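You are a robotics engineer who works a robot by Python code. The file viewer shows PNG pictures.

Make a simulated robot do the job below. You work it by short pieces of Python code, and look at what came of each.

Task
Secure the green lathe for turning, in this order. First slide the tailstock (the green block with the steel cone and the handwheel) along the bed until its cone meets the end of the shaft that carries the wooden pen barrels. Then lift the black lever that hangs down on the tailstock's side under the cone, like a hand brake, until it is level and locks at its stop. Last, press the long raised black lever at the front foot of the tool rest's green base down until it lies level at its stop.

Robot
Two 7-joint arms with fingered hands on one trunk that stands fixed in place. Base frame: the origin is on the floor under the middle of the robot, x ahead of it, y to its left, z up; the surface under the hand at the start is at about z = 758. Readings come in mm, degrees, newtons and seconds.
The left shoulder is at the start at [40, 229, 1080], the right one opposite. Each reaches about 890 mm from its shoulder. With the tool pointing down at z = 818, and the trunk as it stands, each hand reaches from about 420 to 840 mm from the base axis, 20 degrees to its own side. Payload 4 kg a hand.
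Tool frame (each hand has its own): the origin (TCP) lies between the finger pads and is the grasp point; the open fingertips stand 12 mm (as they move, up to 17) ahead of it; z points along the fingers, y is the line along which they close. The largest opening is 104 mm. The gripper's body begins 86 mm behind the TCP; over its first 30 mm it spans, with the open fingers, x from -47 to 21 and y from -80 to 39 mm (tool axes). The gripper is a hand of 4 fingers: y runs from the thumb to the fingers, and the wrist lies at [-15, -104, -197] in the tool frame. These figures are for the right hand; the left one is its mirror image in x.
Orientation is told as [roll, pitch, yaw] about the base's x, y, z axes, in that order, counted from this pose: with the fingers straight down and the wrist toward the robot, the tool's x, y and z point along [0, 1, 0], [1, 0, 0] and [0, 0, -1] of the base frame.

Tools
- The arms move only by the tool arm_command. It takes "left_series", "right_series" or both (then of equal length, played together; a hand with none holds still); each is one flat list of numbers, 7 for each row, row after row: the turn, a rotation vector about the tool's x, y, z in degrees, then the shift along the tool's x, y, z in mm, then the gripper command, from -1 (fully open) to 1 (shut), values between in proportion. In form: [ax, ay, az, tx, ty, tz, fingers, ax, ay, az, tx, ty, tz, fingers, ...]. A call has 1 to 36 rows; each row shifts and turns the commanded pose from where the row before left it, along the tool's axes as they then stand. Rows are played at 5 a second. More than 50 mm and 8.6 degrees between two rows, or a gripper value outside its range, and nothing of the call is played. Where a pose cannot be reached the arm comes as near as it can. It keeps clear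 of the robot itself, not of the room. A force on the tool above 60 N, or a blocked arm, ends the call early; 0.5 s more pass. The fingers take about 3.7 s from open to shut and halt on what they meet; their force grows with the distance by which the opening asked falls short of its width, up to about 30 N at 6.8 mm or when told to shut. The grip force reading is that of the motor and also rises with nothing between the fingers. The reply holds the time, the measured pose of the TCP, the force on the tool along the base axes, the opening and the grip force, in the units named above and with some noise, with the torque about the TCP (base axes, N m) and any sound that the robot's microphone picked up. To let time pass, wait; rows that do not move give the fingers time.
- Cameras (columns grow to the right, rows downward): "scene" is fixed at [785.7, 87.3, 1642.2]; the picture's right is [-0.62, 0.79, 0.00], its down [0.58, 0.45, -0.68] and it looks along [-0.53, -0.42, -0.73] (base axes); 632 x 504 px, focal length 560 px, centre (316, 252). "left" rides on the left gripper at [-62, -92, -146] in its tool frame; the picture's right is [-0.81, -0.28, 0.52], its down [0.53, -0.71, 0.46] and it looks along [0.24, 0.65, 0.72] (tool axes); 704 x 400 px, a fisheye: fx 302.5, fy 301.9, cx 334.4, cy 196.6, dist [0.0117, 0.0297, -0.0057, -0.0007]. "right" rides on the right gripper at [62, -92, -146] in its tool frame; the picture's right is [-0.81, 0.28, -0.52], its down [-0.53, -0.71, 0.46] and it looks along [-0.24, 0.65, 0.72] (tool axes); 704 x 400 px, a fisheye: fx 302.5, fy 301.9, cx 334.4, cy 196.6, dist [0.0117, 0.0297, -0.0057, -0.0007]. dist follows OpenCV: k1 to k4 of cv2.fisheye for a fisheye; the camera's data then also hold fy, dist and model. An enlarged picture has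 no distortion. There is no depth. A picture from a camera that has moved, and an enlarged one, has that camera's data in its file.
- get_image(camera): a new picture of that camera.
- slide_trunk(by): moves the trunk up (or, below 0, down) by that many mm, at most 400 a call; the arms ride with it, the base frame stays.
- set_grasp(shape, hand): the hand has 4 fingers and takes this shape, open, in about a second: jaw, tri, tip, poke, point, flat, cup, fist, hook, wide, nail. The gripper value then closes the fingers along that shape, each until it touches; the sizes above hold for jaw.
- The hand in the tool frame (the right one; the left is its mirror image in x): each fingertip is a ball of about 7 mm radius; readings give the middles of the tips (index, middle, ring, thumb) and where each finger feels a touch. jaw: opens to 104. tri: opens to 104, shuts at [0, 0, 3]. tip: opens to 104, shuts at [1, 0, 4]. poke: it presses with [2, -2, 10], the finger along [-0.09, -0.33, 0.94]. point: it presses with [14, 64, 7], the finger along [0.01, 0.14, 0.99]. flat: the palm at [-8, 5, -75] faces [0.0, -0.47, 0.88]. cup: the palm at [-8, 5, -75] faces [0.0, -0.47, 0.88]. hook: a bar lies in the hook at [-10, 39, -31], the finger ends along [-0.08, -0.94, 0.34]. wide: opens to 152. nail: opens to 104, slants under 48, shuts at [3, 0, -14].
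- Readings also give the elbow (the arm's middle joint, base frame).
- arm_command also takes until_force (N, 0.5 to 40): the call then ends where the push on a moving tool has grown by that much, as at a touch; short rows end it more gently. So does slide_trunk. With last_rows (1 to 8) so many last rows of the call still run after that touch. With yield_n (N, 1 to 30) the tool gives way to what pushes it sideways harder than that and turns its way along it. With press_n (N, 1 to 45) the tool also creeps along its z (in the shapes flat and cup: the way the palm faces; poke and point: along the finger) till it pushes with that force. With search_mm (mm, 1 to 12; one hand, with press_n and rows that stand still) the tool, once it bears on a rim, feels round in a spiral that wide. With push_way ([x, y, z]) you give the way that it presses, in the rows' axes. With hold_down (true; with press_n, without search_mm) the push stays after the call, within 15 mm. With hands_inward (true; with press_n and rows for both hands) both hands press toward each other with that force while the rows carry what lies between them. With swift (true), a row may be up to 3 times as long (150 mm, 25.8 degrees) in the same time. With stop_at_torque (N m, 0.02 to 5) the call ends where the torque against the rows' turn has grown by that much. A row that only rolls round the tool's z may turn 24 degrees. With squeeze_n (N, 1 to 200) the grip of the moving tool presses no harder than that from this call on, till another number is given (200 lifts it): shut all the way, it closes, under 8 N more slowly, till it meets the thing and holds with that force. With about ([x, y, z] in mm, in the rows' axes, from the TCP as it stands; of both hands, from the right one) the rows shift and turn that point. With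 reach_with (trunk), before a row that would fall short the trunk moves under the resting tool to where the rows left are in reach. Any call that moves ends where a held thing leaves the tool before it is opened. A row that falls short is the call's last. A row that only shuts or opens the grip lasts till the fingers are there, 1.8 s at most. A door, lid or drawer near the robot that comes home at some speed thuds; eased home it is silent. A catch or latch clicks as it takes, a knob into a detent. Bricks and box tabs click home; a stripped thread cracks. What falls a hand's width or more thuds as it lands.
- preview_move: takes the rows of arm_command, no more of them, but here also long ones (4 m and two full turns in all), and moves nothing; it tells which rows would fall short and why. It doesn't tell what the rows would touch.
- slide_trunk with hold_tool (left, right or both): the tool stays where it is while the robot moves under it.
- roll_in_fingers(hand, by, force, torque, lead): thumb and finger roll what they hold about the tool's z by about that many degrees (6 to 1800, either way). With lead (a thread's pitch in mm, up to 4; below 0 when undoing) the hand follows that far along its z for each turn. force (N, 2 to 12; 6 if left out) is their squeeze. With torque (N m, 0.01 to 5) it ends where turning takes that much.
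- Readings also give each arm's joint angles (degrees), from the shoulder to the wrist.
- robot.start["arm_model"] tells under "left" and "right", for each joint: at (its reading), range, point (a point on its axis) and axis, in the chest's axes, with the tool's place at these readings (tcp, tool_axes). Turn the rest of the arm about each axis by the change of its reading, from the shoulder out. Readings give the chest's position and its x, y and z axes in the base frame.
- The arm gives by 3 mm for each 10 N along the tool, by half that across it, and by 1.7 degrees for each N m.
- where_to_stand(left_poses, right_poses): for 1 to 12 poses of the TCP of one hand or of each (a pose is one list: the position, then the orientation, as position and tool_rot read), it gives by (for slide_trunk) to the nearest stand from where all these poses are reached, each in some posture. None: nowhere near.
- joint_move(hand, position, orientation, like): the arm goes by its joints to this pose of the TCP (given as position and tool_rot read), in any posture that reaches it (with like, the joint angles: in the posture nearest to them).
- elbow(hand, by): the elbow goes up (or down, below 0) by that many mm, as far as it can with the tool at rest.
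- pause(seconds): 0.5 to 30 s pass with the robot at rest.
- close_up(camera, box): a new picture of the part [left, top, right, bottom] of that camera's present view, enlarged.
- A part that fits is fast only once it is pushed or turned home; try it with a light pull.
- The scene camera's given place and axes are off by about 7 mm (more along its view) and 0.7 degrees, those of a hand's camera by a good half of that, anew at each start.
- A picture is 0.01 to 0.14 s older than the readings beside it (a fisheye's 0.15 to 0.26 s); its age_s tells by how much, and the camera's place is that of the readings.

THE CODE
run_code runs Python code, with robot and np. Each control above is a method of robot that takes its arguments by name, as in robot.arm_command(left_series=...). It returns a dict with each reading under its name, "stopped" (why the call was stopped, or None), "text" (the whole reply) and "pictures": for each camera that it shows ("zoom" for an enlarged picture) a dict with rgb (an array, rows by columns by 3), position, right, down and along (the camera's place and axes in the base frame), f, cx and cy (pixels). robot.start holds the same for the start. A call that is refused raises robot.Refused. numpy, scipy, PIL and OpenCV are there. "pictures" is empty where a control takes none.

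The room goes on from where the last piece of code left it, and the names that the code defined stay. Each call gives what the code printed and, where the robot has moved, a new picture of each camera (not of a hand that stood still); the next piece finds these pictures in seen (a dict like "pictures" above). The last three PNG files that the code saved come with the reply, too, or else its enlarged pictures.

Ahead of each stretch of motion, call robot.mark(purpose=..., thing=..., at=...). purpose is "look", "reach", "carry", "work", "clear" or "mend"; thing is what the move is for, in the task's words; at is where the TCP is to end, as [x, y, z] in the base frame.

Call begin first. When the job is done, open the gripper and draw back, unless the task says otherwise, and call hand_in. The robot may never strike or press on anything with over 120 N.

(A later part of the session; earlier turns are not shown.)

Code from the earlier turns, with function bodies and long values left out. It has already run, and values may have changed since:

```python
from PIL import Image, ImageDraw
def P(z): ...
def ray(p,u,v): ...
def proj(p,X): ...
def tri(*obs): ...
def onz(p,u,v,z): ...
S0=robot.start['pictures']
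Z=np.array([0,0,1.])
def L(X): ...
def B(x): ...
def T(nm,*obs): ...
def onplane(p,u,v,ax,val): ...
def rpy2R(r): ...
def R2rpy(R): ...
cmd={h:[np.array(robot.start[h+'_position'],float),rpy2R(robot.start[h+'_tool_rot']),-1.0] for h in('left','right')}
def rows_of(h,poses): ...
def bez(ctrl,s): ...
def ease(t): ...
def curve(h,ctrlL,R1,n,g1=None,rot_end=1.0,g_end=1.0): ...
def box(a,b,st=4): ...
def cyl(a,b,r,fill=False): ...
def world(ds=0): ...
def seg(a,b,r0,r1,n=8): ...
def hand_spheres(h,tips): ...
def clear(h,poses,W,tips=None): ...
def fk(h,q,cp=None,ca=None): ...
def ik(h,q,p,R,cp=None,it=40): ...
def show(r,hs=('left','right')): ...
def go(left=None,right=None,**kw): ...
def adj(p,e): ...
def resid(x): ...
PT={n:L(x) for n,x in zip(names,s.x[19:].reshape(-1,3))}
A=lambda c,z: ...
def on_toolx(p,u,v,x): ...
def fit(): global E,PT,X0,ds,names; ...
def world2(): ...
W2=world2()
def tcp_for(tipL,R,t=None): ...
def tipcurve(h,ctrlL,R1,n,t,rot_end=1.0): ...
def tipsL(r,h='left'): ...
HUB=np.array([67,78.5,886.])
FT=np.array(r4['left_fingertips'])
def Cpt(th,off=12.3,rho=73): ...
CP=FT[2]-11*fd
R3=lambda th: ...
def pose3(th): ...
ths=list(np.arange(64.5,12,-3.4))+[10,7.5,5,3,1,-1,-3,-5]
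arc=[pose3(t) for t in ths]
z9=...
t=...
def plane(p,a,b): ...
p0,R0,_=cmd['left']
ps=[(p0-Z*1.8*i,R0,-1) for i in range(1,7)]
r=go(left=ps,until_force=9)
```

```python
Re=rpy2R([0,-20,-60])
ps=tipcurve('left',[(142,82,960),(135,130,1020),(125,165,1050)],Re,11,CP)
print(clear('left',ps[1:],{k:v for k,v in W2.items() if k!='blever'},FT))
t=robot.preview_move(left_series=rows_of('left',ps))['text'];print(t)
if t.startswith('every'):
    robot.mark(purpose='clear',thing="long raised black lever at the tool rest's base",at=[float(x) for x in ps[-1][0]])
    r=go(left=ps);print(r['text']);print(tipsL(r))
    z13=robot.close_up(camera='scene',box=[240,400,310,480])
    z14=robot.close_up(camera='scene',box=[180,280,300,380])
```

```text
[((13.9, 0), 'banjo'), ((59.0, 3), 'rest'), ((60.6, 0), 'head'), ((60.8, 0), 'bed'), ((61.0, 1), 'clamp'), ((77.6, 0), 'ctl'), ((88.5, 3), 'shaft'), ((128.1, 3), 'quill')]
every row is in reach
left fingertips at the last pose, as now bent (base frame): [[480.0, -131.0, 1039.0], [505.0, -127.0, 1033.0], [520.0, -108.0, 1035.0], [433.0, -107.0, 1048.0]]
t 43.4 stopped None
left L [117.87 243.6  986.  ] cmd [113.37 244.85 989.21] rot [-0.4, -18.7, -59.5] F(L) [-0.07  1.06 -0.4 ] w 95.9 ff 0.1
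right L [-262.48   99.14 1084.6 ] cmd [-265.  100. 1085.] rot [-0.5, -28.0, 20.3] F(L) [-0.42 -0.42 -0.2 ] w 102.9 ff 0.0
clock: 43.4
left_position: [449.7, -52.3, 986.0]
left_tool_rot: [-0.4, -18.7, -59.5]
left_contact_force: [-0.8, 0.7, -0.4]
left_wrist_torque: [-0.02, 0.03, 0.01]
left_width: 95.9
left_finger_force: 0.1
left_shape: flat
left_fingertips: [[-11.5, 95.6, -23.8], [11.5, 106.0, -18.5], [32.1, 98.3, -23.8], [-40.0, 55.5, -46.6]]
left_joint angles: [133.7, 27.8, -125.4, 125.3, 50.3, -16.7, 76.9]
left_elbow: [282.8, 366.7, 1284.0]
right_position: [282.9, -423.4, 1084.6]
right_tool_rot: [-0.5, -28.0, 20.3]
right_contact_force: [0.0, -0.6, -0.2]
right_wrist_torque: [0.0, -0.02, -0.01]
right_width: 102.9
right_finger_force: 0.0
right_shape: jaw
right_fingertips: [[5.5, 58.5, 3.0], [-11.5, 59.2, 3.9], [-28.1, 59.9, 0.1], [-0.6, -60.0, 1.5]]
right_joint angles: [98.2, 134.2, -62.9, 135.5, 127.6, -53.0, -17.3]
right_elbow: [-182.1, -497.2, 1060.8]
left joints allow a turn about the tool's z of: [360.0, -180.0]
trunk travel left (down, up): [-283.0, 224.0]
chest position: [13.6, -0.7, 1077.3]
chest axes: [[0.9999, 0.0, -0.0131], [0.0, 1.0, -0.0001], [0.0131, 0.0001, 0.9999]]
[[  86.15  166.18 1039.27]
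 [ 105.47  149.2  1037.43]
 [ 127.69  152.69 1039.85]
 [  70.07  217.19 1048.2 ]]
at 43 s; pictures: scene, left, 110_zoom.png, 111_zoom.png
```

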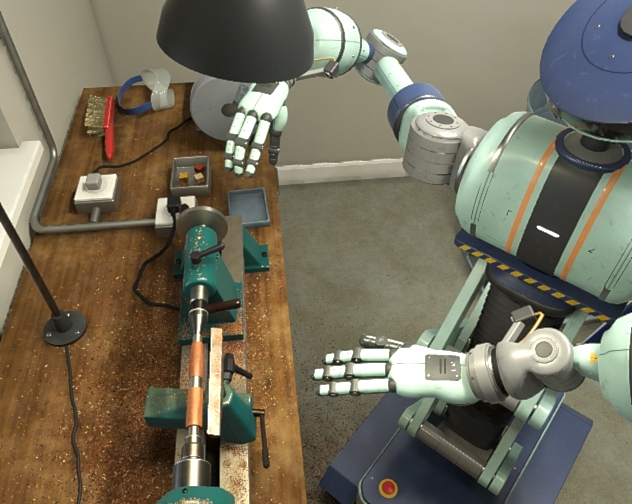

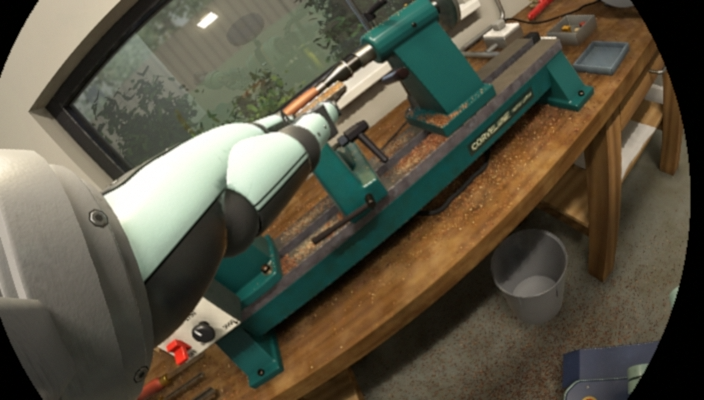

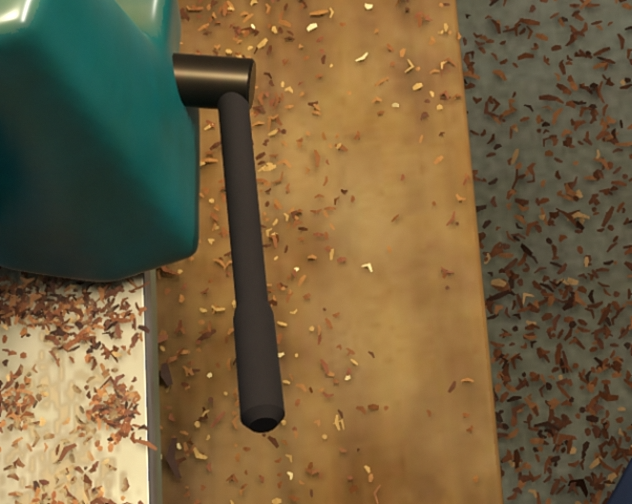

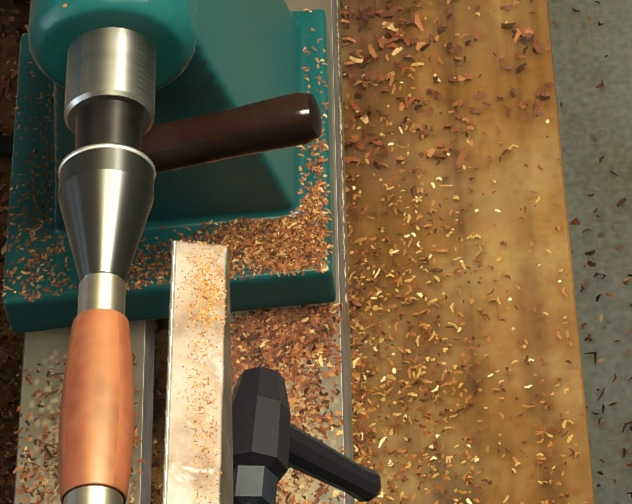

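```python
z15=robot.close_up(camera='left',box=[290,160,410,270])
z16=robot.close_up(camera='left',box=[290,20,420,125])
a=onplane(A('l',z15),*proj(A('l',z15),B((67,75,886))),1,75)
g=robot.get_image(camera='scene')['pictures']['scene']['rgb']
Image.fromarray(P(z15)['rgb']).save('a.png');Image.fromarray(P(z16)['rgb']).save('b.png')
Image.fromarray(np.hstack([S0['scene']['rgb'][:,:320],g[:,:320]])).resize((1280,1008)).save('c.png')
for th in (0,4,8,12):
    t=np.radians(th);print(th,proj(A('l',z15),B((67+86*np.cos(t),78,886+86*np.sin(t)))))
print(proj(A('l',z15),B(PT['b hub'])))
```

```text
0 [167.22 532.03]
4 [151.23 515.03]
8 [136.58 496.58]
12 [123.36 476.74]
[473.44 275.66]
at 43 s; pictures: a.png, b.png, c.png
```

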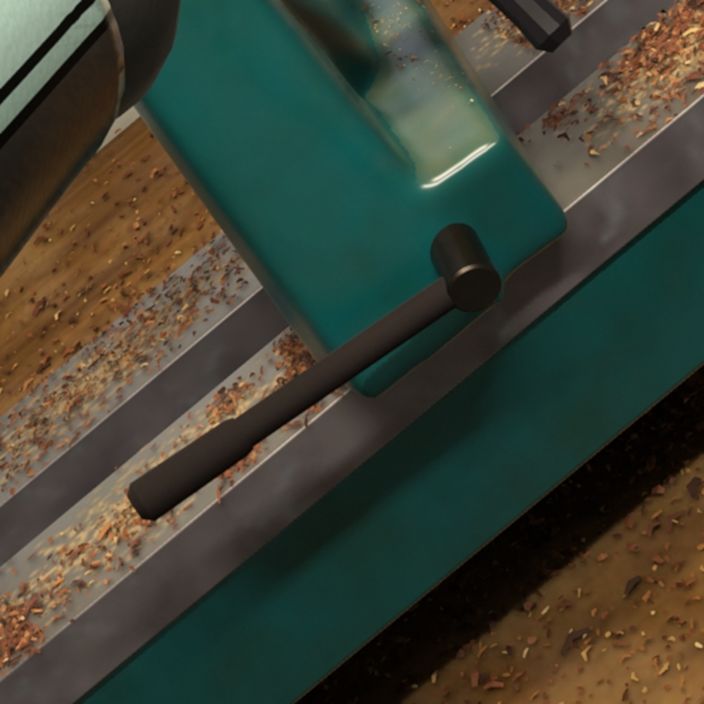

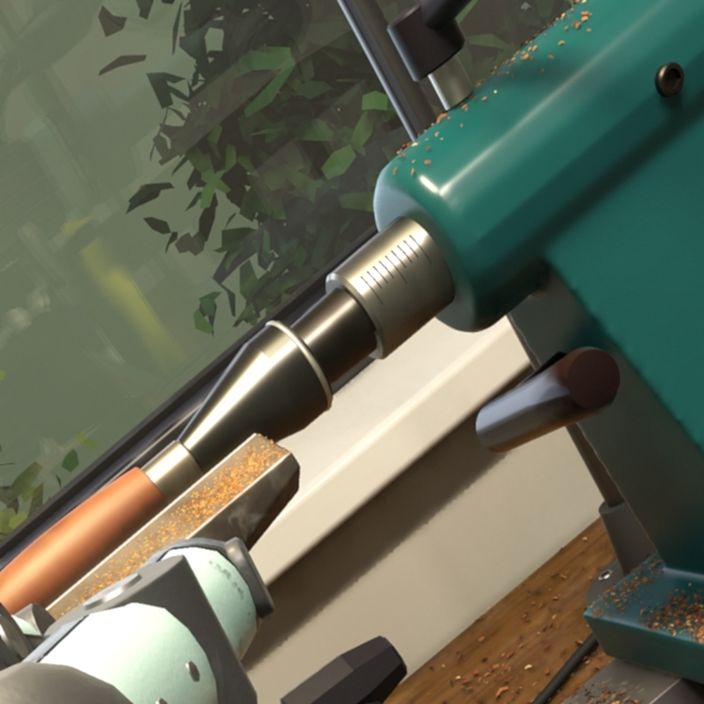

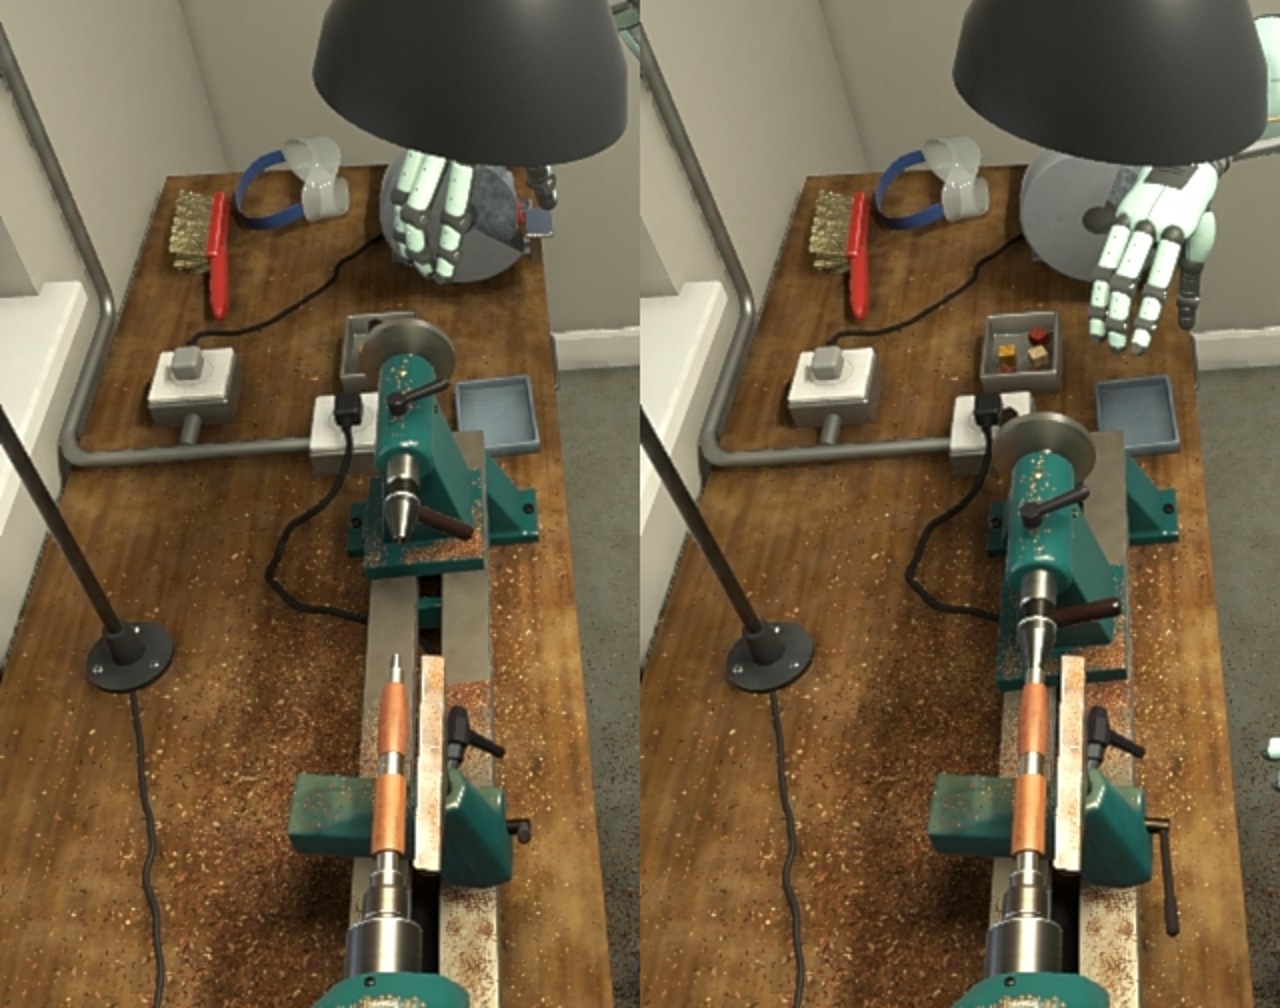

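Request:
hand_in()

```text
Handed in.
```

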